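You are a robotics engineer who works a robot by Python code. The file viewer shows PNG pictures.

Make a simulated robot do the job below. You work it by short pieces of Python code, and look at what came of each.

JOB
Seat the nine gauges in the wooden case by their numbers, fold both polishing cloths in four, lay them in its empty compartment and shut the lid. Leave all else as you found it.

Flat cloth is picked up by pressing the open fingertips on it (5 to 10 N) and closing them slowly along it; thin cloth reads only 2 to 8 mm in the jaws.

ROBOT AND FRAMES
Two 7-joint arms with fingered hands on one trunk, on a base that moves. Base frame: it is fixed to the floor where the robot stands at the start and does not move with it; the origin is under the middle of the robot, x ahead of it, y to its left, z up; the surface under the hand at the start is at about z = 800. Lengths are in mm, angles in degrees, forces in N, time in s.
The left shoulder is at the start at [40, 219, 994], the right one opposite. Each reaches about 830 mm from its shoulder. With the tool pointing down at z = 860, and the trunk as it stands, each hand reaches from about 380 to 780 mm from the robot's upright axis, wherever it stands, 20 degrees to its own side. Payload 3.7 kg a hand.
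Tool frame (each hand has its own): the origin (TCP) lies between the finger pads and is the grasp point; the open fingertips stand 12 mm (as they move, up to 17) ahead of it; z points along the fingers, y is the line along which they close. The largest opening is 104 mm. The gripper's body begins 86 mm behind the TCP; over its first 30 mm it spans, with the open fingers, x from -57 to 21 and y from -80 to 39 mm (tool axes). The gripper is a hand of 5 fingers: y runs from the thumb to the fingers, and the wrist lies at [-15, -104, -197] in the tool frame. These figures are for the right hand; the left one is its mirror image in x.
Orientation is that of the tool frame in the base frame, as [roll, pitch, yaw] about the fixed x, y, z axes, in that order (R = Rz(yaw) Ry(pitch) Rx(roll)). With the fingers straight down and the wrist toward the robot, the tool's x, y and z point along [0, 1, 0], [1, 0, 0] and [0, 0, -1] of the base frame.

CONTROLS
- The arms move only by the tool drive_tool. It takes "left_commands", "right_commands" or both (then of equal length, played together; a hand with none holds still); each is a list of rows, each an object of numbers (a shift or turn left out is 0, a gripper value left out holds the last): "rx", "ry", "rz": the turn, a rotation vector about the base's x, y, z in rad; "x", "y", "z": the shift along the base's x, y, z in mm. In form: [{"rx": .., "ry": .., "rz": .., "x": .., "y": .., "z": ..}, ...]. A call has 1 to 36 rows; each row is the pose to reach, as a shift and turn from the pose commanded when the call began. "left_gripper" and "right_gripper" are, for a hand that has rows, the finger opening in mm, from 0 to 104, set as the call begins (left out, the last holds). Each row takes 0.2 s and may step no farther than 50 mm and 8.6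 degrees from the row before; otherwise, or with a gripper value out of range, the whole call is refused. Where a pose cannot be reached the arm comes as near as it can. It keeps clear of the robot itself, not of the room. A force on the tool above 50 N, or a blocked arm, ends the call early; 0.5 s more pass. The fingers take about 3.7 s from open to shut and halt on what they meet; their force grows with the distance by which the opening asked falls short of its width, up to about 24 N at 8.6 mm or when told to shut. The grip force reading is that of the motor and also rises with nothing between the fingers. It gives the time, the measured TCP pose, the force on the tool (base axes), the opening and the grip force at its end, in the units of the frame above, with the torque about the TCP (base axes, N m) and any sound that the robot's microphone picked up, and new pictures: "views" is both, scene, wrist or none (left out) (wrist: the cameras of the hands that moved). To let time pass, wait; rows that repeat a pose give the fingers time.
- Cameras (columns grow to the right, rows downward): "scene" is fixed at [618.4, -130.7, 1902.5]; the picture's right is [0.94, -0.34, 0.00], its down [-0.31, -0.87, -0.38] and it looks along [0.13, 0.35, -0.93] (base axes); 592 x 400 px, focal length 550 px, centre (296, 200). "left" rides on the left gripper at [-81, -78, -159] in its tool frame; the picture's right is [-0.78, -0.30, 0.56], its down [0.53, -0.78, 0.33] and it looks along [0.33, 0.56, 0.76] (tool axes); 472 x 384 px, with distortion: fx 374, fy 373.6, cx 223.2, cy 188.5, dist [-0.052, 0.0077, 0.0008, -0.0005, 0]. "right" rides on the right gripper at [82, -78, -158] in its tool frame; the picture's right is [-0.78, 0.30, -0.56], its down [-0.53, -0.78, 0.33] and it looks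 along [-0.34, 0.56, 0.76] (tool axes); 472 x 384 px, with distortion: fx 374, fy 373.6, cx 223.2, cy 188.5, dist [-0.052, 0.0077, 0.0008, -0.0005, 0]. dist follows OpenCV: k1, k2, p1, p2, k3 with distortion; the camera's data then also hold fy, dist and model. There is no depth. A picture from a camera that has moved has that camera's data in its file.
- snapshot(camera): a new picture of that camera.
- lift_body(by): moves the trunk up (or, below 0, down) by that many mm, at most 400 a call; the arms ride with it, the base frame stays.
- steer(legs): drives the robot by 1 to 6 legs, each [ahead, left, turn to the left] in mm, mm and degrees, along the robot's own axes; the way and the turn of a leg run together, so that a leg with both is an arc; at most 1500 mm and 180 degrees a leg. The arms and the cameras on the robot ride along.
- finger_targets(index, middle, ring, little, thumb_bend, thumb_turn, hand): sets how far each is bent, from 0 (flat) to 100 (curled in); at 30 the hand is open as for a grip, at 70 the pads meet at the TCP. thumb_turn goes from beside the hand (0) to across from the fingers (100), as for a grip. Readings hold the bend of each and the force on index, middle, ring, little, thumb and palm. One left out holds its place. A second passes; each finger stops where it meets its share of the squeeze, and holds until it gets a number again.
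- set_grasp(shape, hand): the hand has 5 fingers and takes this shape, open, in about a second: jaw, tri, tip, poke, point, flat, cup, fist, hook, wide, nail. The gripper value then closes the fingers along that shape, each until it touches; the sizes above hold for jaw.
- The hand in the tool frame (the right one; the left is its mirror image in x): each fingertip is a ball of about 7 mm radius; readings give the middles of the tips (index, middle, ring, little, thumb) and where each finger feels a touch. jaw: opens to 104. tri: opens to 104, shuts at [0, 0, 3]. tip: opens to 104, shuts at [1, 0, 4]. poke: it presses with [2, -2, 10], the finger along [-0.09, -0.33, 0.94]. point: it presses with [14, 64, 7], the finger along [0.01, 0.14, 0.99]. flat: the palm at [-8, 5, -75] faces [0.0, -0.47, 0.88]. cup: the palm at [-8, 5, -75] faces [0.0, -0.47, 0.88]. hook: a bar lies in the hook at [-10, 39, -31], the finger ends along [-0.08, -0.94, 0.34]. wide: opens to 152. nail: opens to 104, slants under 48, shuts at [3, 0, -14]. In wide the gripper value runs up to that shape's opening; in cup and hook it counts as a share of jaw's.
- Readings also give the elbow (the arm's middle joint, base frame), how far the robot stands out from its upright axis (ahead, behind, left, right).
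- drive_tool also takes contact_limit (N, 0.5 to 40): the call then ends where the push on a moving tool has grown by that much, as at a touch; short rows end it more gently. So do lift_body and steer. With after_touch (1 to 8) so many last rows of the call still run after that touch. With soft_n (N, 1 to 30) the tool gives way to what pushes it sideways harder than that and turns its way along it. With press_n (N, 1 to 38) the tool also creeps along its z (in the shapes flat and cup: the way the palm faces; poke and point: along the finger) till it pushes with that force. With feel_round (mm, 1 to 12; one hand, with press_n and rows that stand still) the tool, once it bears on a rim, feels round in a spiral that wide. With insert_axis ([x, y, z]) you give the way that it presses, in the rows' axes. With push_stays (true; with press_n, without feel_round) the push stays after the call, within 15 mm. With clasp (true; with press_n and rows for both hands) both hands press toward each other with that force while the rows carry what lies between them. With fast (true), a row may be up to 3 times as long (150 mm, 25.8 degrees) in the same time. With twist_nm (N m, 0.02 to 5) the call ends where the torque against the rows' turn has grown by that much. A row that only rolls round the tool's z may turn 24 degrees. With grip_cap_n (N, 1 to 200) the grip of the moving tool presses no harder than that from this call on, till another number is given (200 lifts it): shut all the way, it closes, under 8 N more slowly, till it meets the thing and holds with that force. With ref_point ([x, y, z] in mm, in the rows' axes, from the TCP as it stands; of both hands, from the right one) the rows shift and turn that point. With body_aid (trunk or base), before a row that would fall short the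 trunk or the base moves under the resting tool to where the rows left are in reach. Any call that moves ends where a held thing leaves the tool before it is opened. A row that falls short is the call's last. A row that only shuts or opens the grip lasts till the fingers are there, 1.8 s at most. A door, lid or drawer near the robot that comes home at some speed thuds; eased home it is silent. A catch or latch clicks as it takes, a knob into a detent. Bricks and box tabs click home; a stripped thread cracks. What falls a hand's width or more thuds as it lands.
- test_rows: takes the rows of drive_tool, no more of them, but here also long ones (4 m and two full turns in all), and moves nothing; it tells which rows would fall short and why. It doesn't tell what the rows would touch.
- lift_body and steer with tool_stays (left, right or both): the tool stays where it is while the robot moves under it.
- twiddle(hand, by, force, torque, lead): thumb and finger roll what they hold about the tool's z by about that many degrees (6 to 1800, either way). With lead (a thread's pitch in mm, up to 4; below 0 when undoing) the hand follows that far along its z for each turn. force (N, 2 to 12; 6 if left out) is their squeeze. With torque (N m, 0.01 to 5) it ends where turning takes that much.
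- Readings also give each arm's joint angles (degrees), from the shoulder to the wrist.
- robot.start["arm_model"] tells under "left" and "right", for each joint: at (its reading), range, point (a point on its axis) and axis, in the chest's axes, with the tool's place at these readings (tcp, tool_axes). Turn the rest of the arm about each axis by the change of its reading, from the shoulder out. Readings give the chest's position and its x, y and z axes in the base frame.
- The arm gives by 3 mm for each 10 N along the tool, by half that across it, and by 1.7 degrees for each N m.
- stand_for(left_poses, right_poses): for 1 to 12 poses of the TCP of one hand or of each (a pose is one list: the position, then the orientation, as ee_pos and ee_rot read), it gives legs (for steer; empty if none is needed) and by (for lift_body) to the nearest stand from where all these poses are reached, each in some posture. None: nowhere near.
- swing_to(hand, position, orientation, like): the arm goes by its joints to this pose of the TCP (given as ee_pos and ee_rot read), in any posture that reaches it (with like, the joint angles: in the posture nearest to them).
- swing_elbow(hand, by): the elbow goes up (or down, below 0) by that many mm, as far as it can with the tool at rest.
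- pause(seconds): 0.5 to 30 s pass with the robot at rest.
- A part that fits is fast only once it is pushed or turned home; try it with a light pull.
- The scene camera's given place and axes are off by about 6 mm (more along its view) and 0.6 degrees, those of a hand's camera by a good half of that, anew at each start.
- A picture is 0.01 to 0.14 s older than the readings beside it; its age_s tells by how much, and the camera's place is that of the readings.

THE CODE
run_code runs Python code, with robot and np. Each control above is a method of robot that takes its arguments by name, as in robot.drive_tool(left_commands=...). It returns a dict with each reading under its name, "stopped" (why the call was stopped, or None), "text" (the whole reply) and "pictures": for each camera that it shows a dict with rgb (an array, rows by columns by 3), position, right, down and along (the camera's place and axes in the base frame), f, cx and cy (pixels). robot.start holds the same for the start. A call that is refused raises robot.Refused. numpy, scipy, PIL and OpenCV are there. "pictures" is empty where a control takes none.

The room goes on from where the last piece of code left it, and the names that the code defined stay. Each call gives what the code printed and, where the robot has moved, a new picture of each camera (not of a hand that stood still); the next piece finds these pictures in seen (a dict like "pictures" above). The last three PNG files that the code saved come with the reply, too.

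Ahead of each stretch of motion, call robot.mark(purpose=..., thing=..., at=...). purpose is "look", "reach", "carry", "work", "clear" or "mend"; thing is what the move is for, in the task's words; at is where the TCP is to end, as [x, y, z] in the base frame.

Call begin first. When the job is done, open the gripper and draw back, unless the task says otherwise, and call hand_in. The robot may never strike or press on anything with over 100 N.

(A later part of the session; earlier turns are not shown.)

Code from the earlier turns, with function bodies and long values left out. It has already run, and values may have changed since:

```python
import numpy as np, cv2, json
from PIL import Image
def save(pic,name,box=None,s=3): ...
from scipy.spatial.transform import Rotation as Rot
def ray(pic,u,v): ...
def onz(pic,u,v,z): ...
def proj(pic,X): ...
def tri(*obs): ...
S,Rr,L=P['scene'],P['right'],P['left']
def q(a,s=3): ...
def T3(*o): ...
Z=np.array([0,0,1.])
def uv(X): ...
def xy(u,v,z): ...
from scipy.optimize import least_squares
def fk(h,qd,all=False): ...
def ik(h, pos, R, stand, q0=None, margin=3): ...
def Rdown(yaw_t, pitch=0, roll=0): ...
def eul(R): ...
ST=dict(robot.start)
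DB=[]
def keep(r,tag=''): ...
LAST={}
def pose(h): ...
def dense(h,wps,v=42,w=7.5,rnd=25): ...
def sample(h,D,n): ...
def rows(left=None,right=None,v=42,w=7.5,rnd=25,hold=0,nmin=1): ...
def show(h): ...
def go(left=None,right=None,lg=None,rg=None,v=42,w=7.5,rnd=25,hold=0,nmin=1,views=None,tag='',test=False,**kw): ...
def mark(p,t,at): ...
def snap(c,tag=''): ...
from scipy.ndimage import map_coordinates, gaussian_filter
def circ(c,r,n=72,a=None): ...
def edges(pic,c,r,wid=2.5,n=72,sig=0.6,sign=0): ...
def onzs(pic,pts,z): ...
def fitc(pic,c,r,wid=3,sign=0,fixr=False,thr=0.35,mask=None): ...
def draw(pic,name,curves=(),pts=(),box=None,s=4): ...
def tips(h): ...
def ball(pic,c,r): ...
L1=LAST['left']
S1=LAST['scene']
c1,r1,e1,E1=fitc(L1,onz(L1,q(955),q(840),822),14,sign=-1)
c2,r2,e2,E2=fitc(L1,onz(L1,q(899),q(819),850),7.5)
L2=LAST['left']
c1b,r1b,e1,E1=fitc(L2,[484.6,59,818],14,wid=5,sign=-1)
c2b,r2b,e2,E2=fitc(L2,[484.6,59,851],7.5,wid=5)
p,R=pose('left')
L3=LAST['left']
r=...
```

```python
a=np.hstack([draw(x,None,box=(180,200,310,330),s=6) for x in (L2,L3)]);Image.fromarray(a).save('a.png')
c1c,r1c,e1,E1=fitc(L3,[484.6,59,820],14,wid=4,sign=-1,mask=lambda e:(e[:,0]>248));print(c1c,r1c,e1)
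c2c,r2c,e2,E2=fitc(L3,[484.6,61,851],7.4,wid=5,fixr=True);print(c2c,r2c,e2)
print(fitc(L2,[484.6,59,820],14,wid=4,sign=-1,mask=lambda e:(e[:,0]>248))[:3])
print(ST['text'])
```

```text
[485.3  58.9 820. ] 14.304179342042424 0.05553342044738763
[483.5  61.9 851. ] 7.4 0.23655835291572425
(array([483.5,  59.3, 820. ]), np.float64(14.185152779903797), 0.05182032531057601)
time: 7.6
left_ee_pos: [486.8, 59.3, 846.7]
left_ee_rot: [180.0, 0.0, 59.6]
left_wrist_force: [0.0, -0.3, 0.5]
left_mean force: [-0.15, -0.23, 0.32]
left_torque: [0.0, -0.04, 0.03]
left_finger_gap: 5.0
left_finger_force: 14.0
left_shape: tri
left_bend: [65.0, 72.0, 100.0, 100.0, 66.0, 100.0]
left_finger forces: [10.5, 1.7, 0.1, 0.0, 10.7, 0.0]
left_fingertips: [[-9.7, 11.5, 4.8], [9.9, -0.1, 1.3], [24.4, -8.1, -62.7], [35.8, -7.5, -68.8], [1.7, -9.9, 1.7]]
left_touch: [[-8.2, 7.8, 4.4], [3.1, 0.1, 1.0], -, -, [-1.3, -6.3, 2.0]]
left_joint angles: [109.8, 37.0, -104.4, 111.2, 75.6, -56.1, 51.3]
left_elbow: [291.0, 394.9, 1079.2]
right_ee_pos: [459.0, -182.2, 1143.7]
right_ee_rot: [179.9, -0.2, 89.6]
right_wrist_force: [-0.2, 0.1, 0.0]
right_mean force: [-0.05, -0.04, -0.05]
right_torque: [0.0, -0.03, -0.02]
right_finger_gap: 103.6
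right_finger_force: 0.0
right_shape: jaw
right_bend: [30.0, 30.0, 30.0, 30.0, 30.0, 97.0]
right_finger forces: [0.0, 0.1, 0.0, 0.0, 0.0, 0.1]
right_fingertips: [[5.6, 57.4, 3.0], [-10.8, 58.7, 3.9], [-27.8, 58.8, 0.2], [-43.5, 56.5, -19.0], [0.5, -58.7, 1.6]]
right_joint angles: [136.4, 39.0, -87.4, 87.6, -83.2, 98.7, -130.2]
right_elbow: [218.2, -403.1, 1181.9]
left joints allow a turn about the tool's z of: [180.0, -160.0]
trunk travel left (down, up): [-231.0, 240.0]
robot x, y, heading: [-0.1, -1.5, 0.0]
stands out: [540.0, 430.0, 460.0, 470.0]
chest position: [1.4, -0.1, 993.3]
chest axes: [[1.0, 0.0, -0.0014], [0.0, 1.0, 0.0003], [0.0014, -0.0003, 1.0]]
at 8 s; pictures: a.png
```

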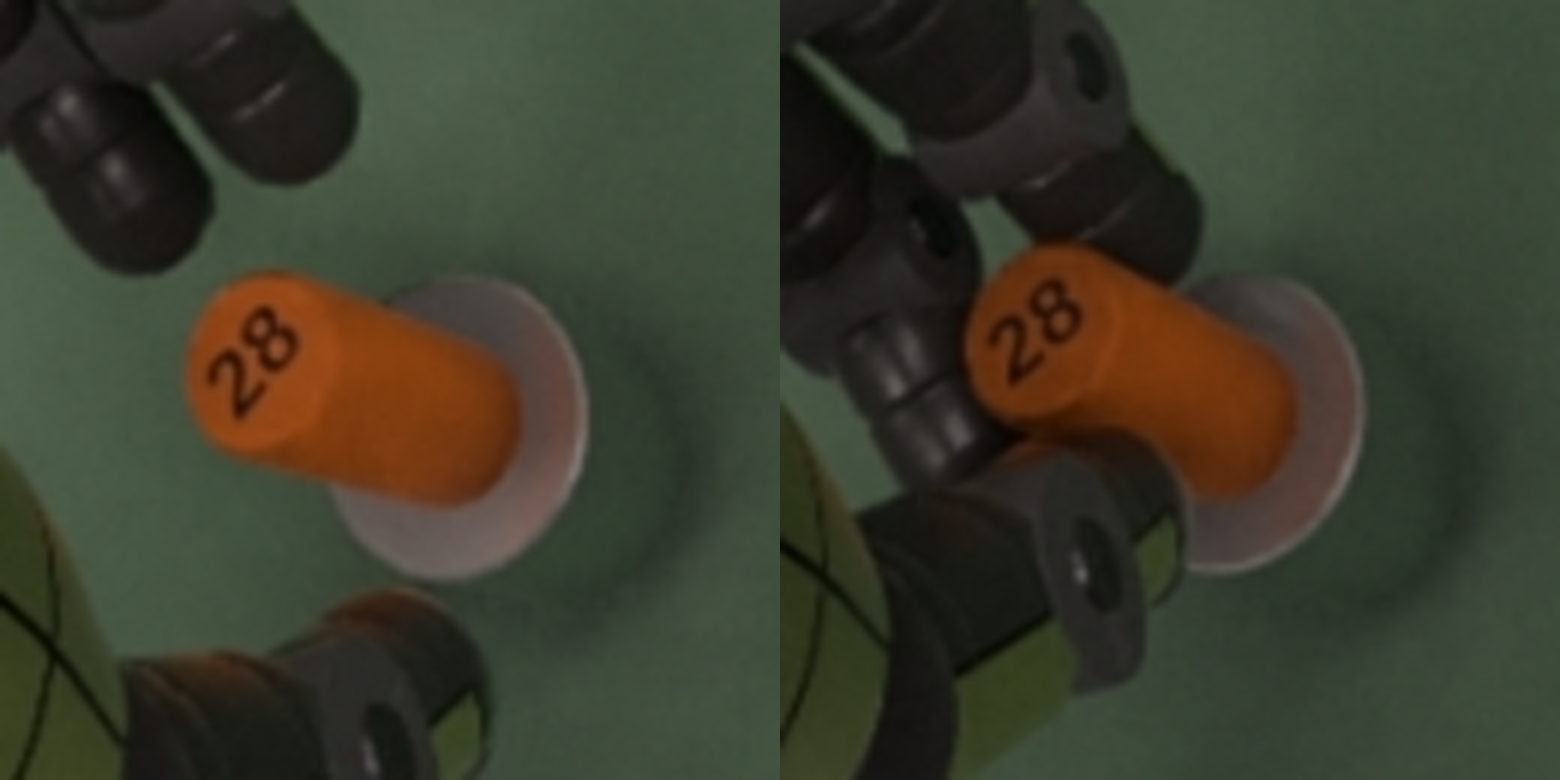

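```python
p,R=pose('left')
mark('carry','plug gauge 28',[945,215,905])
r=go(left=[(p+[0,0,30],None,20),(p+[0,0,120],None)],views='wrist',tag='lift28')
print(ST['left_fingertips'])
L4=LAST['left']
if ST['left_finger forces'][4]>4:
    r=keep(robot.steer(legs=[[154,54,-32]]),'steer');print(r['text'])
L5=snap('left','stand');R5=snap('right','stand')
a=np.hstack([draw(x,None,box=(180,200,310,330),s=4) for x in (L3,L4,L5)]);Image.fromarray(a).save('a.png')
save(R5,'b.png',s=3);save(L5,'c.png',s=3)
```

```text
t 9.1 rows 5 stopped: None {}
left uv [442.9 210.6 966.4] rot [180.    0.   59.6] F [ 0.1 -0.4 -1.6] gap 2.0 gF 17.8 ff [12.9, 0.0, 0.1, 0.0, 15.4, 0.0] q [121.  35. -97. 103.  93. -66.  41.]
[[-11.2, 10.8, 5.3], [10.9, -2.7, -0.5], [25.0, -4.8, -64.6], [36.9, -5.9, -71.4], [1.8, -9.4, 2.2]]
time: 11.7
left_ee_pos: [612.8, -196.5, 966.4]
left_ee_rot: [180.0, 0.0, 28.1]
left_wrist_force: [-0.3, -0.2, -1.3]
left_torque: [0.05, -0.05, 0.03]
left_finger_gap: 1.3
left_finger_force: 17.5
left_shape: tri
left_bend: [63.0, 75.0, 100.0, 100.0, 67.0, 100.0]
left_finger forces: [16.2, 3.3, 0.1, 0.1, 16.7, 0.0]
left_fingertips: [[-5.4, 14.2, 4.4], [9.9, -6.3, -2.5], [25.0, -4.8, -64.6], [36.9, -5.9, -71.4], [-2.3, -10.3, 1.5]]
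left_touch: [[-4.9, 9.8, 5.9], [4.6, -1.9, -3.5], -, -, [-3.0, -6.0, 2.9]]
left_joint angles: [120.9, 35.4, -97.4, 103.1, 93.4, -65.6, 41.0]
left_elbow: [601.9, 194.1, 1131.0]
right_ee_pos: [463.3, -387.6, 1143.5]
right_ee_rot: [179.9, -0.2, 58.0]
right_wrist_force: [0.0, -0.1, 0.0]
right_torque: [0.02, -0.01, -0.02]
right_finger_gap: 103.6
right_finger_force: 0.0
right_shape: jaw
right_bend: [30.0, 30.0, 30.0, 30.0, 30.0, 97.0]
right_finger forces: [0.0, 0.0, 0.1, 0.1, 0.0, 0.0]
right_fingertips: [[5.6, 57.4, 3.0], [-10.8, 58.7, 3.9], [-27.8, 58.8, 0.2], [-43.5, 56.5, -19.0], [0.5, -58.7, 1.6]]
right_joint angles: [136.3, 39.0, -87.4, 87.8, -83.2, 98.7, -130.1]
right_elbow: [142.0, -449.9, 1181.9]
trunk travel left (down, up): [-231.0, 240.0]
robot x, y, heading: [169.1, 4.1, -31.4]
stands out: [540.0, 420.0, 450.0, 470.0]
chest position: [168.6, 6.3, 994.0]
chest axes: [[0.8523, -0.523, -0.0014], [0.523, 0.8523, 0.0003], [0.001, -0.0009, 1.0]]
at 12 s; pictures: scene, right, left, a.png, b.png, c.png
```

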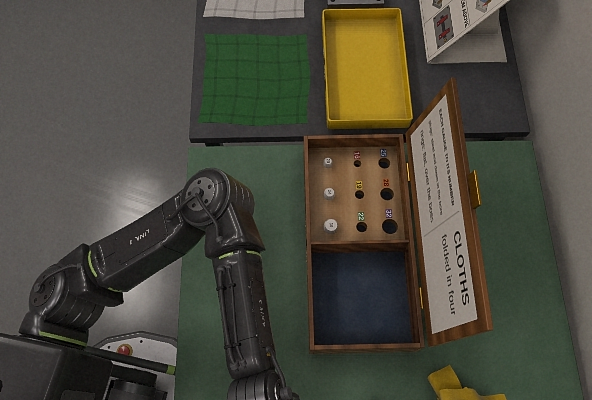

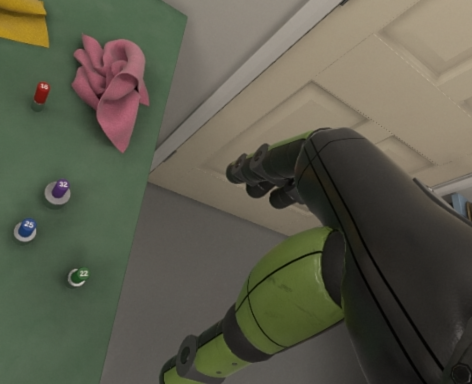

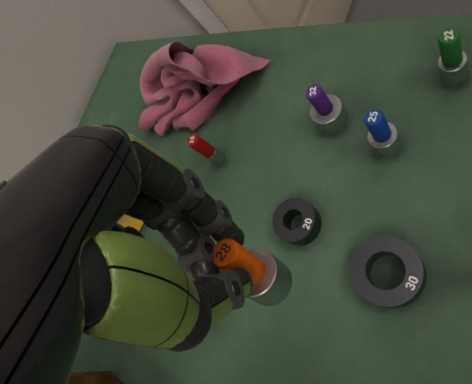

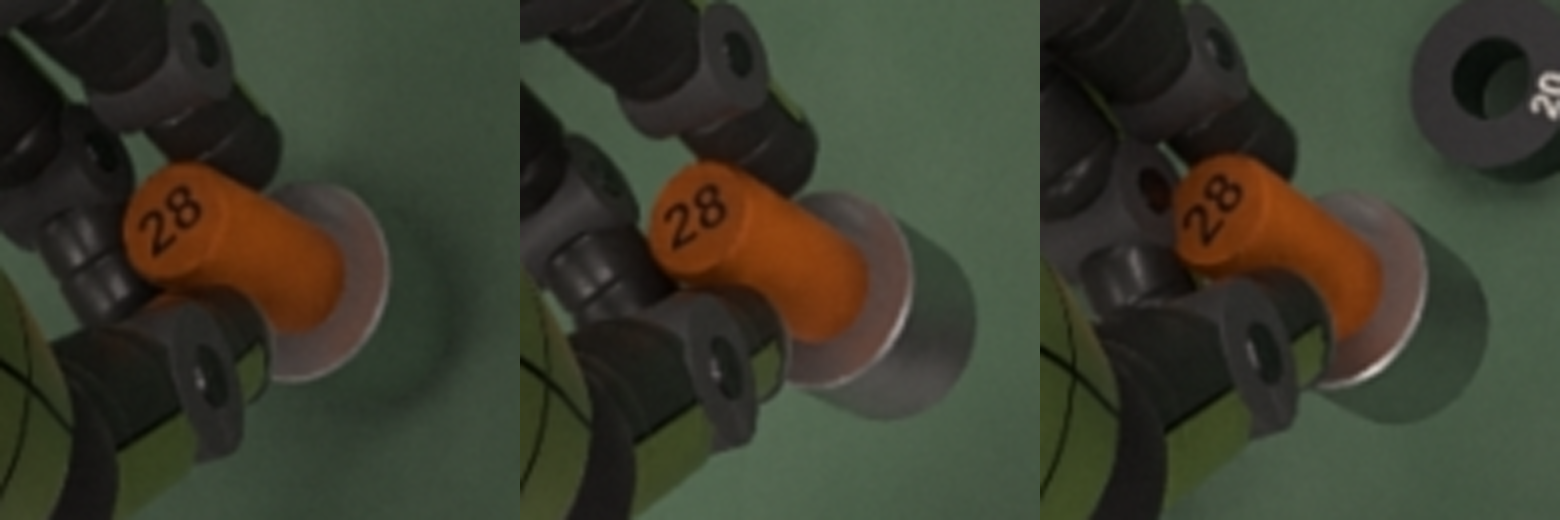

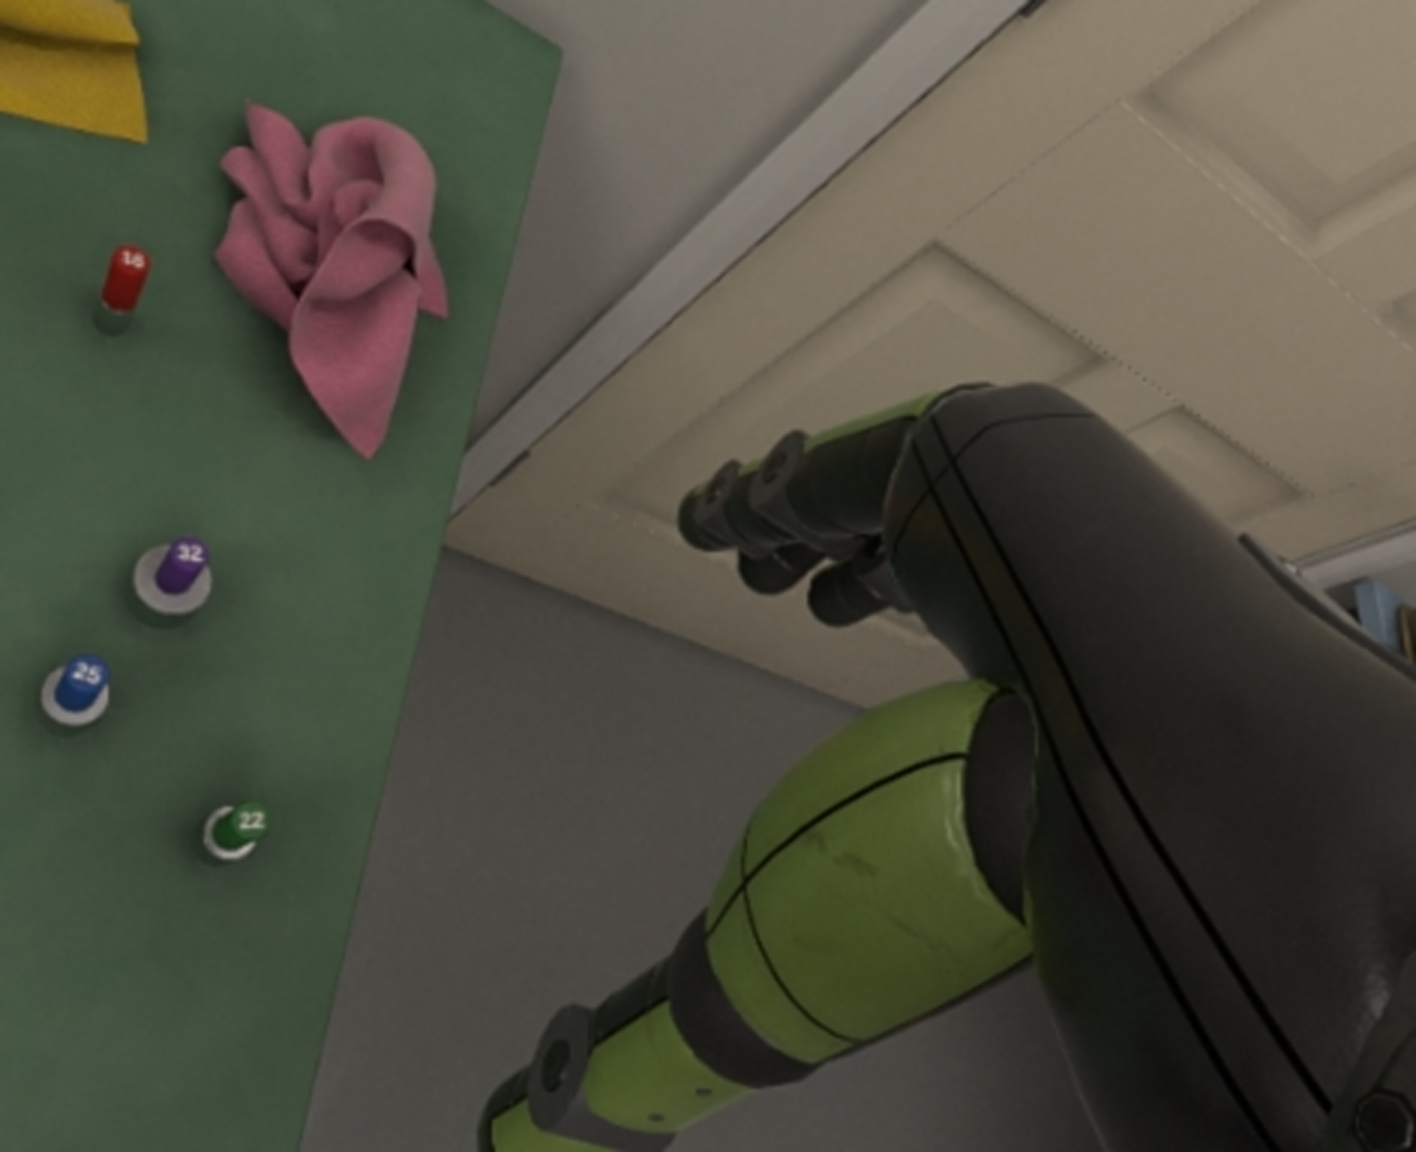

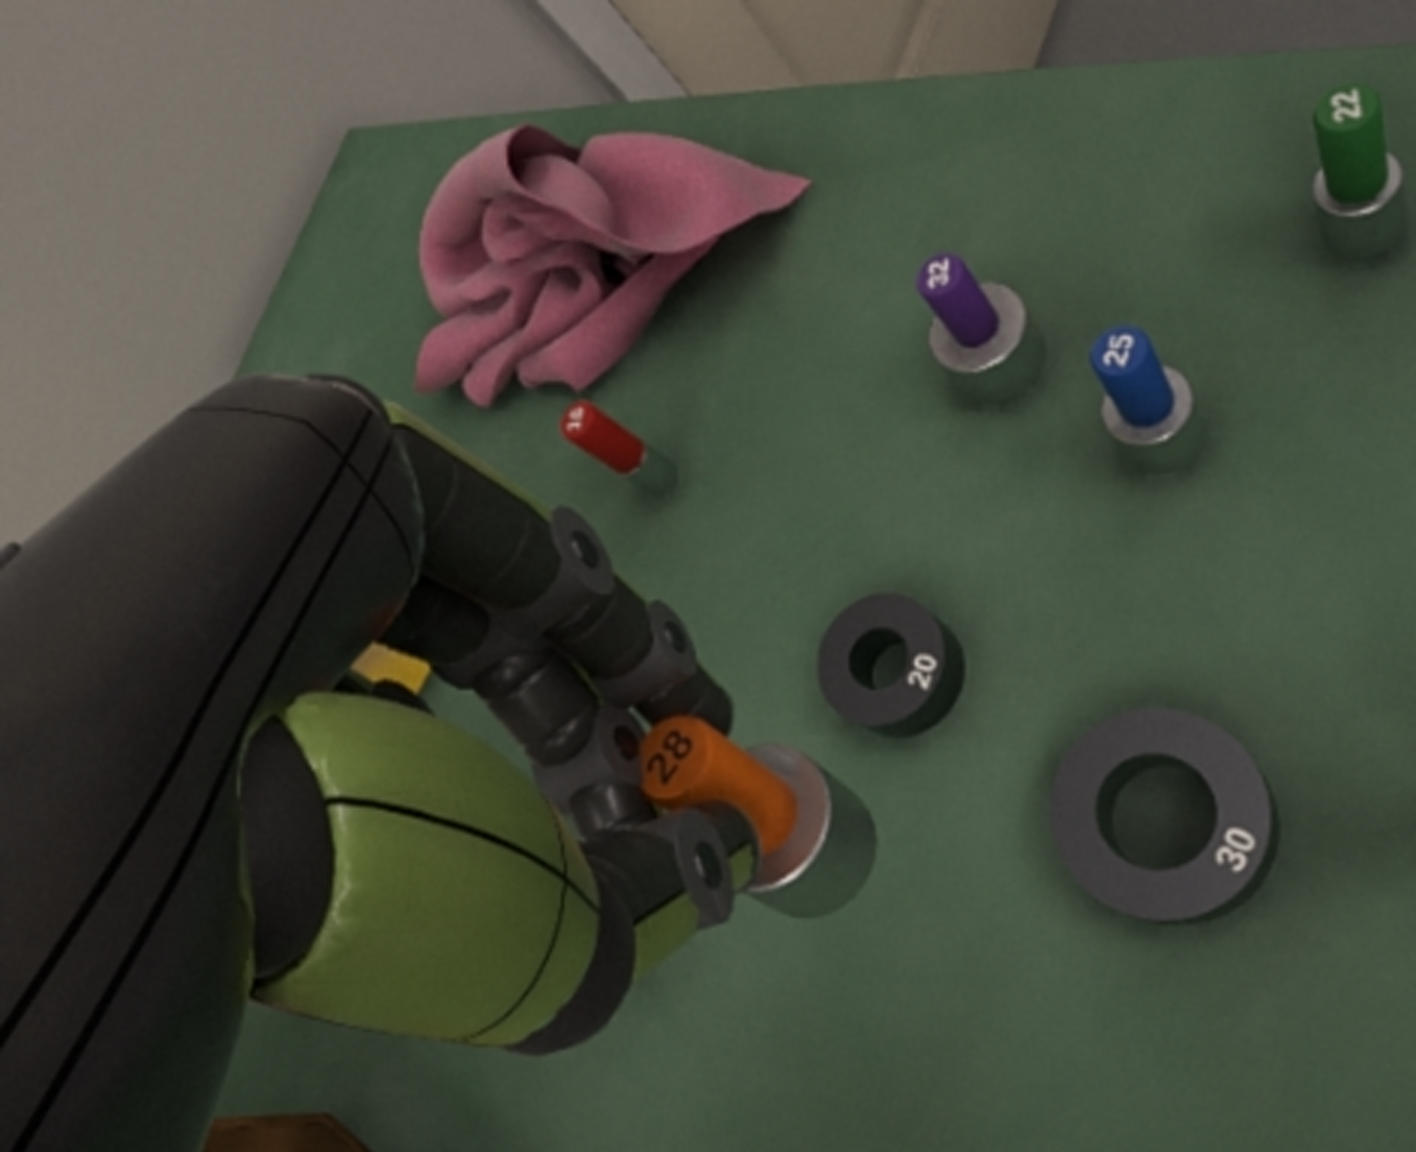

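```python
def basis(ax,view):
    a=view-ax*(view@ax);a/=np.linalg.norm(a);return a,np.cross(ax,a)
def model_pts(pic,c,ax,parts,n=40):
    # c: reference point, ax: unit axis (up). parts: ('c',height,r,a0,a1) circle arcs, angle 0 = toward the camera; ('l',h0,h1,r,side) outlines
    o=np.array(pic['position']);out=[]
    for pt in parts:
        if pt[0]=='c':
            cc=c+ax*pt[1];a,b=basis(ax,o-cc);t=np.radians(np.linspace(pt[3],pt[4],max(6,int(n*(pt[4]-pt[3])/360))))
            out.append(cc+pt[2]*(np.cos(t)[:,None]*a+np.sin(t)[:,None]*b))
        else:
            a,b=basis(ax,o-c);dd=(o-c)@a;t=np.arccos(pt[3]/dd)*pt[4]
            out.append(c+np.linspace(pt[1],pt[2],10)[:,None]*ax+pt[3]*(np.cos(t)*a+np.sin(t)*b))
    return out
def find_edges(pic,curves,wid,sig=0.6):
    im=gaussian_filter(pic['rgb'].astype(float),(sig,sig,0));E=[];N=[];M=[]
    for cv in curves:
        p=proj(pic,cv);t=np.gradient(p,axis=0);nr=np.stack([t[:,1],-t[:,0]],1);nr/=np.linalg.norm(nr,axis=1)[:,None]
        s=np.arange(-wid,wid+.01,.1);pts=p[:,None,:]+s[None,:,None]*nr[:,None,:]
        prof=np.stack([map_coordinates(im[...,k],[pts[...,1],pts[...,0]],order=3,mode='nearest') for k in range(3)],-1)
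        m=np.linalg.norm(np.gradient(prof,axis=1)*10,axis=2);i=m.argmax(1)
        E.append(pts[np.arange(len(p)),i]);N.append(nr);M.append(m.max(1)*((i>1)&(i<len(s)-2)))
    return np.vstack(E),np.vstack(N),np.concatenate(M)
def axv(a): v=np.array([a[0],a[1],1.]);return v/np.linalg.norm(v)
def fitmodel(pic,x0,build,sig,wids=(4,3,2,1.5),thr=4):
    x=np.array(x0,float);x0=x.copy()
    for w_ in wids:
        E,N,M=find_edges(pic,build(x),w_);ok=M>thr
        f=lambda y:np.r_[np.sum((proj(pic,np.vstack(build(y)))-E)*N,1)[ok],0.3*(y-x0)/np.array(sig)]
        s=least_squares(f,x,loss='cauchy',f_scale=0.35,x_scale=sig);x=s.x
    return x,float(np.median(abs(s.fun[:ok.sum()]))),E[ok]
def drawm(pic,curves,E,box,s=6):
    im=draw(pic,None,[],list(E),box=box,s=s)
    for c in curves: cv2.polylines(im,[(((proj(pic,c)-box[:2]+0.5)*s-0.5)*16).astype(np.int32)],False,(0,255,255),1,cv2.LINE_AA,4)
    return im
def plugparts(d,Ls,Lh,rh,ch=0.8):
    return [('c',Ls+Lh-ch,rh,95,265),('l',Ls+2,Ls+Lh-2,rh,1),('l',Ls+2,Ls+Lh-2,rh,-1),('c',Ls,rh,-80,80),('c',Ls-0.3,d/2,-120,120),('c',0.5,d/2,-85,85),('l',2,Ls-2,d/2,1),('l',2,Ls-2,d/2,-1)]
b=lambda x:model_pts(L2,np.array([x[0],x[1],819-x[2]]),Z,plugparts(x[5],x[2],x[3],x[4]))
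x,e,E=fitmodel(L2,[484.6,59.5,24,32,8,28],b,[3,3,3,3,1,1]);print(np.round(x,2).tolist(),e)
im1=drawm(L2,b(x),E,(190,215,310,325))
for n,a,b_,c_ in [('32',(938,273),(189,553),(736,798)),('25',(1120,350),(87,673),(646,857)),('22',(1347,106),(251,821),None),('16',(577,420),(133,260),None),('r20',(882,660),None,(549,661)),('r30',(1162,812),None,(411,750))]:
    print(n,uv(onz(L5,q(a[0]),q(a[1]),851 if n[0]!='r' else 812)),[ (uv(t[0]),t[1]) for t in ([T3((L5,*a),(R5,*b_))] if b_ else [])+([T3((L5,*a),(Rr,*c_))] if c_ else [])])
print('table corner',T3((L5,350,129),(R5,561,50)),'pink tip',T3((L5,810,183),(R5,369,458)))
print('door foot',[uv(onz(R5,q(a),q(b),0)) for a,b in [(445,545),(860,708)]])
Image.fromarray(im1).save('a.png')
```

```text
[484.24, 59.7, 24.88, 32.19, 7.79, 28.49] 0.1907151610003443
32 [ 702.3 -157.2  851. ] [(array([ 710.2, -167.9,  833.4]), [2.9, 2.9]), (array([ 731.7, -184.1,  806. ]), [1.0, 1.0])]
25 [ 640.4 -136.2  851. ] [(array([ 648. , -147.5,  828.8]), [1.2, 1.2]), (array([ 653.2, -152.2,  825.3]), [3.2, 3.2])]
22 [ 602.3 -211.3  851. ] [(array([ 605.5, -223.1,  835.8]), [0.7, 0.7])]
16 [825.2 -92.1 851. ] [(array([ 840.8, -101.4,  830.9]), [5.2, 5.2])]
r20 [697.4 -43.7 812. ] [(array([682.1, -44.7, 839.6]), [5.1, 5.1])]
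r30 [605.7 -25.4 812. ] [(array([597.4, -27.1, 843.6]), [4.6, 4.6])]
table corner (array([1036.4, -652.5,  786.6]), [7.2, 7.2]) pink tip (array([ 701.3, -490.4,  777.9]), [3.8, 3.8])
door foot [array([1197.3, -548.6,    0. ]), array([ 1186. , -1294.2,     0. ])]
at 12 s; pictures: a.png
```

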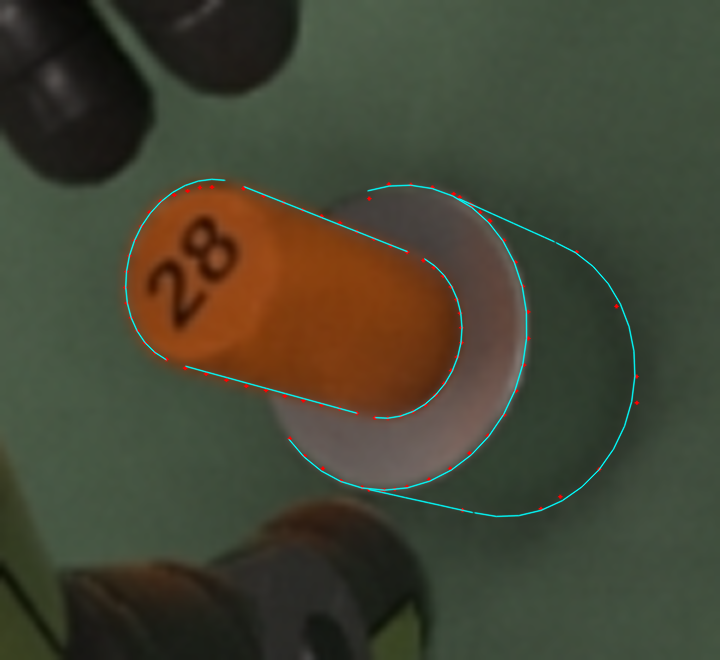

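```python
LS,LH,RH=24.2,31.6,7.65
def toolR(pic): return Rot.from_euler('xyz',pic['ee'][1],degrees=True).as_matrix()
def inhand(pic,d,x0=None,rh=RH,wids=(6,4,3,2,1.5),parts=None):
    p0=pic['ee'][0];R=toolR(pic)
    # x: grip point (10 mm under the handle top) in tool frame, axis slopes in tool frame
    def cax(x):
        ax=R@(np.array([x[3],x[4],-1.])/np.linalg.norm([x[3],x[4],1]));return p0+R@x[:3]-ax*(LS+LH-10),ax
    pp=parts or [('c',LS+LH-.8,rh,95,265),('l',LS+2,LS+LH-2,rh,-1),('c',LS,rh,-80,40),('c',LS-0.3,d/2,-110,70),('c',0.5,d/2,-85,85),('l',2,LS-2,d/2,1),('l',2,LS-2,d/2,-1)]
    b=lambda x:model_pts(pic,*cax(x),pp)
    x,e,E=fitmodel(pic,x0 if x0 is not None else [-2,0,4,0,0.1],b,[4,4,3,.3,.3],wids=wids)
    c,ax=cax(x);return x,e,c,ax,drawm(pic,b(x),E,(190,215,310,325))
ims=[]
for Lx,x0 in ((L4,[-2,0,4,-.05,.12]),(L5,[-2,1,4,-.05,.15])):
    x,e,c,ax,im=inhand(Lx,28,x0);print(x.round(2).tolist(),e,'tilt',np.degrees(np.arccos(ax[2])),'bottom in tool',toolR(Lx).T@(c-Lx['ee'][0]));ims.append(im)
Image.fromarray(np.hstack(ims)).save('a.png')
print([(p['id'],p['cam'],p['tag']) for p in DB])
```

```text
[-4.59, -3.35, -0.27, -0.08, 0.05] 0.1680484916683278 tilt 5.525485291843482 bottom in tool [-0.8 -5.6 45.3]
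[-3.88, -2.06, 0.14, -0.11, 0.07] 0.15606298723285092 tilt 7.58291827505843 bottom in tool [ 1.2 -5.4 45.5]
[(0, 'scene', 'start'), (1, 'right', 'start'), (2, 'left', 'start'), (3, 'scene', 'over28'), (4, 'left', 'over28'), (5, 'left', 'at28'), (6, 'left', 'grip28'), (7, 'left', 'lift28'), (8, 'scene', 'steer'), (9, 'left', 'stand'), (10, 'right', 'stand')]
at 12 s; pictures: a.png
```

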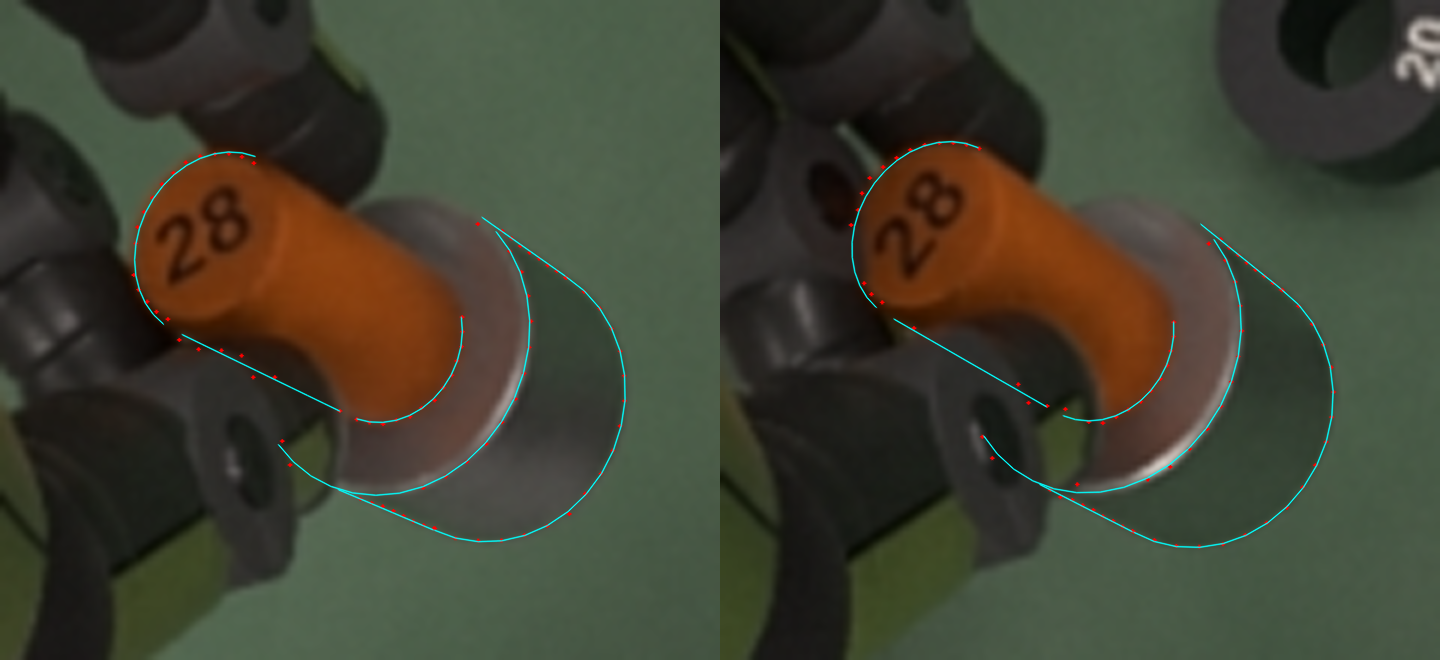

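```python
def plugvis(d,rh=RH): return [('c',LS+LH-.8,rh,110,250),('l',LS+2,LS+LH-2,rh,1),('c',LS,rh,-20,80),('c',LS-0.3,d/2,-50,130),('c',0.5,d/2,-85,85),('l',2,LS-2,d/2,1),('l',2,LS-10,d/2,-1)]
x,e,c,ax,im=inhand(L5,28,[-3.9,-2,0,-.11,.07],parts=plugvis(28),wids=(3,2,1.5));print(x.round(2).tolist(),e,np.degrees(np.arccos(ax[2])))
Image.fromarray(im).save('b.png')
Rt=toolR(L5);ax_t=Rt.T@ax;bot_t=Rt.T@(c-L5['ee'][0])
def upright(R,ax_t):
    a=R@ax_t;k=np.cross(a,Z);s=np.linalg.norm(k)
    return R if s<1e-6 else Rot.from_rotvec(k/s*np.arcsin(s)).as_matrix()@R
# lid
for px in [(1473,990),(1360,236)]:
    for z in (1070,1080,1090): print(uv(onz(S,q(px[0]),q(px[1]),z)))
Rg=upright(Rdown(35),ax_t)
hole=np.array([944.,217,840]);tg=hole+[0,0,55]-Rg@bot_t;print(tg,eul(Rg))
wp=[(xy(720,330,975),upright(Rdown(10),ax_t)),(tg+[0,0,15],Rg),(tg,None,20)]
go(left=wp,test=True)
r=go(left=wp,views='both',tag='over hole28',rnd=40)
print(ST['left_fingertips'])
save(LAST['left'],'a.png',s=3)
```

```text
[-3.5, -1.69, 1.04, -0.11, 0.08] 0.11386600433170828 7.612918468643504
[ 921.   194.8 1070. ]
[ 917.5  193.4 1080. ]
[ 914.   191.9 1090. ]
[ 922.   639.5 1070. ]
[ 918.5  632.7 1080. ]
[ 915.   625.9 1090. ]
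[944.5 220.9 941.6] [175.6   6.2 106.3]
every row is in reach
left fingertips at the last pose, as now bent (base frame): [[960.0, 219.0, 938.0], [934.0, 228.0, 942.0], [926.0, 249.0, 1003.0], [921.0, 260.0, 1007.0], [935.0, 216.0, 939.0]]
t 15.9 rows 15 stopped: None {}
left uv [825.1 507.8 941.8] rot [175.5   6.3 106.3] F [-0.3  0.  -1.8] gap 0.7 gF 17.9 ff [15.1, 0.1, 0.0, 0.0, 17.5, 0.0] q [ 122.   68. -110.   71.   69.  -72.   53.]
[[-6.7, 12.5, 4.4], [9.9, -6.3, -2.5], [25.0, -4.8, -64.6], [36.9, -5.9, -71.4], [-1.3, -10.2, 3.5]]
at 16 s; pictures: scene, left, b.png, a.png
```

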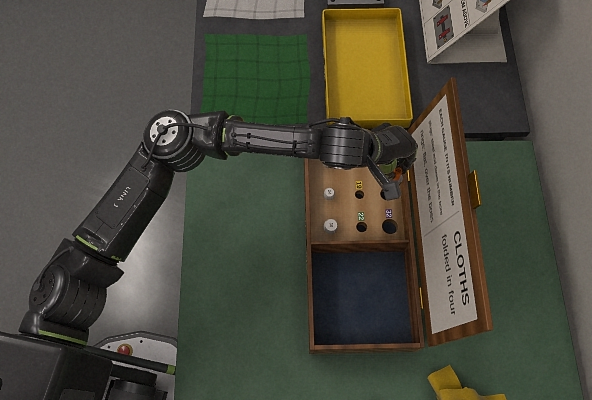

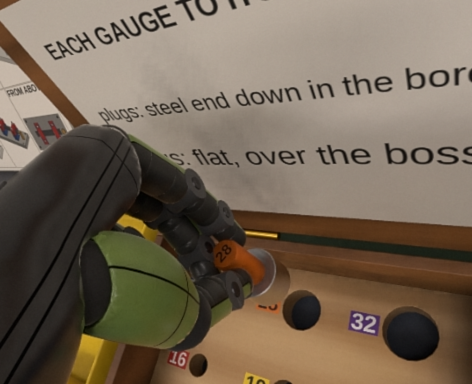

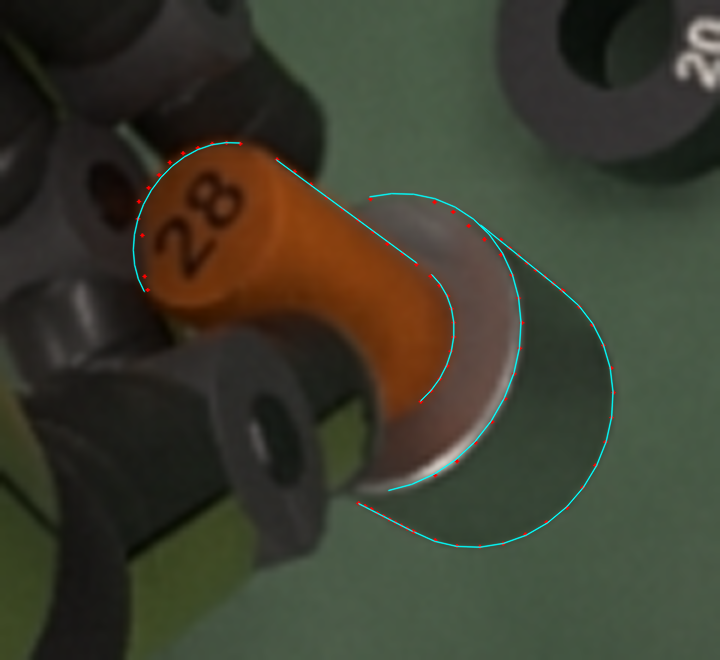

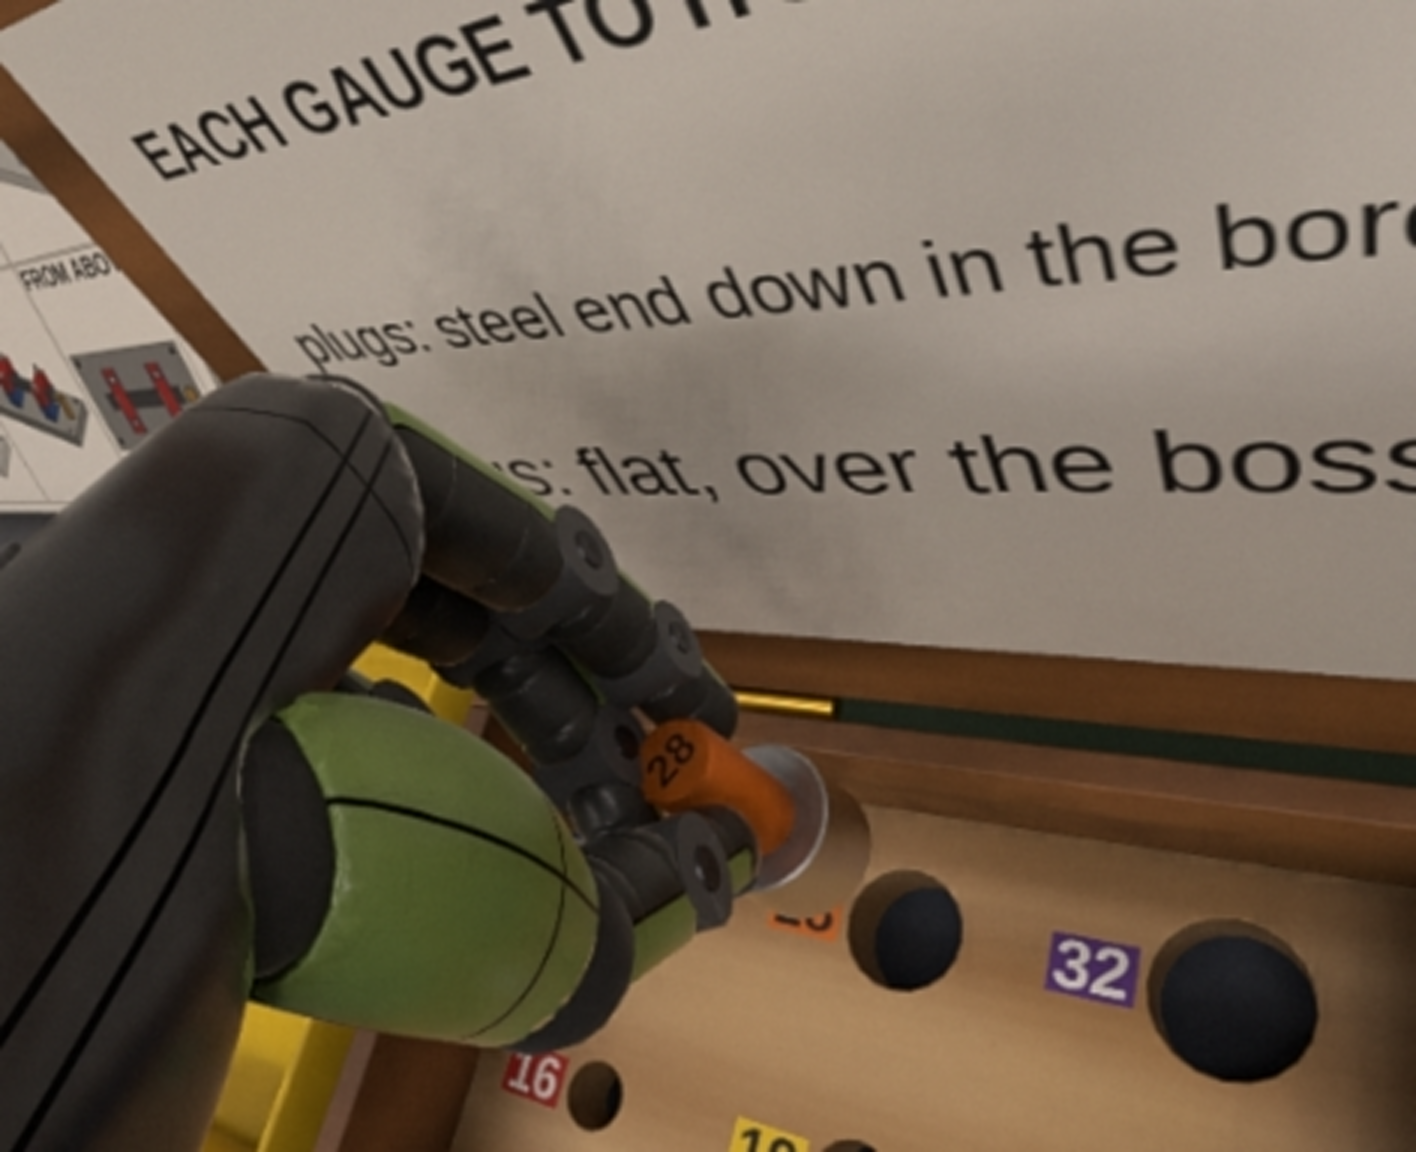

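```python
L6=LAST['left'];S6=LAST['scene']
OBS=[]
def ob(pic,name,u,v,s=0.6): OBS.append((pic['id'],name,float(u),float(v),s))
def ob3(pic,name,u,v,s=0.7): ob(pic,name,q(u),q(v),s)
def obc(pic,name,u,v,z,r,wid=2.5,s=0.25,**kw):
    c,r,e,E=fitc(pic,onz(pic,u,v,z),r,wid,**kw);p=proj(pic,c)[0];ob(pic,name,p[0],p[1],s);print(pic['id'],name,uv(c),'d',round(2*r,2),'res',round(e,2));return c,r
S0,R0_,L0=DB[0],DB[1],DB[2]
for n,a,b in [(16,(1072,490),(732,293)),(19,(1078,584),(836,248)),(22,(1085,681),(951,199)),(25,(1152,489),(728,220)),(28,(1160,582),(827,174)),(32,(1169,679),(937,124))]:
    obc(S0,'h%d'%n,q(a[0]),q(a[1]),838,n/2+.3,1.5,sign=1);obc(L0,'h%d'%n,q(b[0]),q(b[1]),838,n/2+.3,1.5,sign=1)
cs=[]
for n,a in [(28,(905,930)),(32,(1233,1000)),(16,(595,1097))]:
    cs.append(obc(L6,'h%d'%n,q(a[0]),q(a[1]),838,n/2+.3,3,sign=1))
for n,a,b in [('b20',(984,484),(726,367)),('b24',(988,577),(837,324)),('b30',(992,675),(958,275))]: ob3(S0,n,*a);ob3(L0,n,*b)
for n,l in dict(FL=[(S0,912,408),(L0,636,443)],BL=[(S0,1208,403),(L0,630,172)],FR=[(S0,929,1049),(R0_,209,285),(L1,533,229)],BR=[(S0,1271,1040),(R0_,507,128),(L1,353,12)],FRb=[(R0_,170,368),(L1,669,346)],
  tFL=[(S0,567,442),(L0,700,932)],lidc=[(S0,1297,1001),(R0_,522,62)],yc=[(S0,1352,1097),(R0_,545,206)],
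  t28=[(S0,594,1022),(L1,899,819)],
  t32=[(L5,938,273),(R5,189,553),(R0_,736,798)],t25=[(L5,1120,350),(R5,87,673),(R0_,646,857)],t22=[(L5,1347,106),(R5,251,821)],t16=[(L5,577,420),(R5,133,260)],
  tBR=[(L5,350,129),(R5,561,50)],pk=[(L5,810,183),(R5,369,458)],pk2=[(L5,417,390),(R5,248,100)],yc2=[(L5,431,662),(R5,146,142)]).items():
    for p,u,v in l: ob3(p,n,u,v)
ob(L2,'t28',*proj(L2,c2b)[0],.4)
ob(L1,'s28',*proj(L1,c1)[0],.3);ob(L2,'s28',*proj(L2,c1b)[0],.3)
obc(L5,'r20',q(882),q(660),812,20.5);obc(R0_,'r20',q(549),q(661),812,20.5,1.5);obc(L5,'r30',q(1162),q(812),812,26);obc(R0_,'r30',q(411),q(750),812,26,1.5)
def corr(pic,x,e=None):
    p=dict(pic);C=np.stack([pic['right'],pic['down'],pic['along']],1);u_,_,vt=np.linalg.svd(C);C=u_@vt
    pos=np.array(pic['position'])+C@x[:3];C=C@Rot.from_rotvec(np.radians(x[3:6])).as_matrix()
    if e is not None: pos=pos+e[:3];C=Rot.from_rotvec(np.radians(e[3:6])).as_matrix()@C
    p['position']=pos;p['right'],p['down'],p['along']=C.T;return p
CAL={c:np.zeros(6) for c in('scene','left','right')};PT={};PE={}
def cal(pic,own=False): return corr(pic,CAL[pic['cam']],PE.get(pic['id']) if own else None)
EXTRA=[]
def BA(verbose=True):
    names=sorted({o[1] for o in OBS});names=[n for n in names if sum(o[1]==n for o in OBS)>1]
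    O=[o for o in OBS if o[1] in names];ids=sorted({o[0] for o in O if DB[o[0]]['cam']!='scene'})
    X0=[PT[n] if n in PT else tri(*[(DB[o[0]],o[2],o[3]) for o in O if o[1]==n])[0] for n in names]
    cams=['scene','left','right'];ni=len(ids)
    # errors of the arm: correlated between near postures
    K=np.eye(ni)*0.02
    for a,i in enumerate(ids):
        for b_,j in enumerate(ids):
            if DB[i]['cam']==DB[j]['cam']: K[a,b_]+=np.exp(-np.sum((np.array(DB[i]['q'])-DB[j]['q'])**2)/(2*60**2))
    Lk=np.linalg.cholesky(K);sg=np.array([1.8]*3+[.25]*3)
    def un(x): return {c:x[6*i:6*i+6] for i,c in enumerate(cams)},dict(zip(ids,(Lk@x[18:18+6*ni].reshape(ni,6))*sg)),dict(zip(names,x[18+6*ni:].reshape(-1,3)))
    byid={}
    for o in O: byid.setdefault(o[0],[]).append(o)
    def f(x):
        C,E,Pn=un(x);res=[]
        for i,os_ in byid.items():
            p=corr(DB[i],C[DB[i]['cam']],E.get(i))
            res.append(((proj(p,[Pn[o[1]] for o in os_])-[o[2:4] for o in os_])/np.array([o[4] for o in os_])[:,None]).ravel())
        res+=[x[:6]/[5,5,9,.5,.5,.5],x[6:12]/[3,3,4,.35,.35,.35],x[12:18]/[3,3,4,.35,.35,.35],x[18:18+6*ni]]
        for g in EXTRA: res.append(np.atleast_1d(g(C,E,Pn)))
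        return np.concatenate(res)
    s=least_squares(f,np.r_[np.concatenate([CAL[c] for c in cams]),np.zeros(6*ni),np.ravel(X0)],loss='soft_l1',f_scale=2)
    C,E,Pn=un(s.x);CAL.update(C);PE.update(E);PT.update(Pn)
    if verbose:
        print('cost',s.cost,len(s.fun));[print(c,CAL[c].round(2).tolist()) for c in cams];[print(i,PE[i].round(2).tolist()) for i in ids];[print(n,uv(PT[n])) for n in names]
        k=0
        for i,os_ in byid.items():
            for o in os_:
                if np.hypot(*s.fun[k:k+2])>2.5: print('big',o,s.fun[k:k+2])
                k+=2
EXTRA.append(lambda C,E,P:np.r_[[ (P[n][2]-P['h28'][2])/.5 for n in('h16','h19','h22','h25','h32')],[(P[n][2]-P['FL'][2])/1 for n in('BL','FR','BR')],[(P[n][2]-P['t28'][2])/.7 for n in('t16','t22','t25','t32')],[(P[n][2]-(P['t28'][2]-55.8))/1 for n in('tFL','tBR','FRb')],(P['r20'][2]-P['r30'][2])/.5,(P['t28']-P['s28']-[0,0,31.6])/.5])
BA()
```

```text
0 h16 [770.  586.5 838. ] d 15.94 res 0.05
2 h16 [768.3 577.2 838. ] d 16.03 res 0.16
0 h19 [769.7 514.4 838. ] d 19.1 res 0.04
2 h19 [768.3 505.1 838. ] d 19.46 res 0.16
0 h22 [769.6 442.4 838. ] d 22.11 res 0.16
2 h22 [768.1 433.  838. ] d 22.16 res 0.06
0 h25 [827.7 586.4 838. ] d 24.97 res 0.03
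2 h25 [826.8 577.2 838. ] d 24.95 res 0.04
0 h28 [827.6 514.4 838. ] d 28.11 res 0.05
2 h28 [826.7 505.1 838. ] d 27.99 res 0.04
0 h32 [827.5 442.3 838. ] d 32.3 res 0.17
2 h32 [826.6 433.  838. ] d 32.0 res 0.12
12 h28 [821.2 502.2 838. ] d 28.22 res 0.06
12 h32 [820.9 431.2 838. ] d 32.04 res 0.06
12 h16 [764.3 573.5 838. ] d 16.53 res 0.02
9 r20 [698.9 -44.1 812. ] d 43.03 res 0.09
1 r20 [701.1 -55.2 812. ] d 42.19 res 0.16
9 r30 [607.5 -25.1 812. ] d 54.9 res 0.07
1 r30 [611.6 -36.2 812. ] d 54.15 res 0.09
cost 96.12214118434468 211
scene [1.28, 1.77, -6.23, -0.54, -0.17, 0.11]
left [1.95, -2.73, 1.67, 0.03, 0.21, -0.07]
right [-1.47, 1.01, -3.17, 0.31, -0.48, -0.03]
1 [-1.33, 0.55, 0.06, 0.07, -0.15, 0.17]
2 [0.35, 0.5, -0.39, 0.19, 0.33, 0.01]
4 [1.55, -0.25, -0.16, 0.09, 0.19, -0.05]
5 [1.52, -0.55, -0.13, 0.05, 0.14, -0.05]
9 [1.35, -0.02, -0.31, 0.11, 0.24, -0.04]
10 [-1.32, 0.51, 0.03, 0.08, -0.16, 0.17]
12 [1.2, -0.32, 0.35, 0.09, 0.14, 0.04]
BL [862.7 621.2 874.4]
BR [861.1 183.3 874.6]
FL [655.  621.6 874.6]
FR [653.4 182.5 874.6]
FRb [655.9 183.3 795.3]
b20 [704.1 574.4 847.6]
b24 [703.8 502.3 847.6]
b30 [703.2 430.2 849.5]
h16 [768.3 574.7 833.1]
h19 [768.  502.6 833.2]
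h22 [768.  430.5 833.2]
h25 [826.1 574.4 833.2]
h28 [826.1 502.3 833.2]
h32 [825.8 430.4 833.3]
lidc [872.5 201.2 903.1]
pk [ 804.7 -229.8  796.8]
pk2 [ 979.4 -111.6  806.6]
r20 [692.4 -46.2 819.2]
r30 [604.1 -27.8 819.2]
s28 [441.8 205.6 819.2]
t16 [820.9 -95.2 850.7]
t22 [ 600.5 -212.8  851.1]
t25 [ 638.5 -138.5  850.8]
t28 [441.8 206.  850.9]
t32 [ 699.  -158.6  851. ]
tBR [1170.9 -278.9  795.1]
tFL [394.2 642.  795. ]
yc [926.2 155.4 798.4]
yc2 [1402.3  -18.   259.2]
big (9, 'yc2', 143.33333333333334, 220.33333333333334, 0.7) [37.2 -0.7]
big (10, 'yc2', 48.333333333333336, 47.0, 0.7) [-0.4 -5.9]
at 16 s; pictures: none, as the robot has not moved
```

```python
OBS=[o for o in OBS if o[1]!='yc2'];PT.pop('yc2')
BA(False);print(CAL,{n:uv(PT[n]) for n in('h28','t28','FL','r20')})
ZP=PT['h28'][2]
def measure_plug(pic,d,x0,rh=RH,wids=(4,3,2,1.5)):
    pc=cal(pic);x,e,c,ax,im=inhand(pc,d,x0,rh=rh,parts=plugvis(d,rh),wids=wids);Rt=toolR(pic)
    print('grip',x.round(2).tolist(),'res',round(e,2),'tilt in world',round(np.degrees(np.arccos(ax[2])),1),'bottom',uv(c))
    return x,Rt.T@ax,Rt.T@(c-pic['ee'][0]),im
x,ax_t,bot_t,im=measure_plug(L6,28,[-3,1,3,-.11,.07])
Image.fromarray(im).save('b.png')
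c,rr,e,E=fitc(cal(L6),PT['h28'],14.3,4,sign=1);print(uv(c),rr,e)
hole=c;Rg=upright(Rdown(35),ax_t);tg=hole+[0,0,8]-Rg@bot_t;print(uv(tg))
```

```text
{'scene': array([ 0.8,  2.3, -5.8, -0.5, -0.2,  0.1]), 'left': array([ 2.6, -3.7,  2.2, -0.2,  0.1,  0.1]), 'right': array([-3.7, -2.1, -4.6,  0.1, -0.2, -0.2])} {'h28': array([825.8, 502.1, 833.2]), 't28': array([442. , 205.9, 850.6]), 'FL': array([654.9, 621.2, 875. ]), 'r20': array([694.2, -46.4, 817. ])}
grip [-1.54, 1.37, 4.6, -0.01, 0.1] res 0.24 tilt in world 5.8 bottom [829.6 502.9 891.9]
[825.3 502.2 833.2] 14.273538864047119 0.06885405009246348
[822.9 502.5 891.4]
at 16 s; pictures: b.png
```

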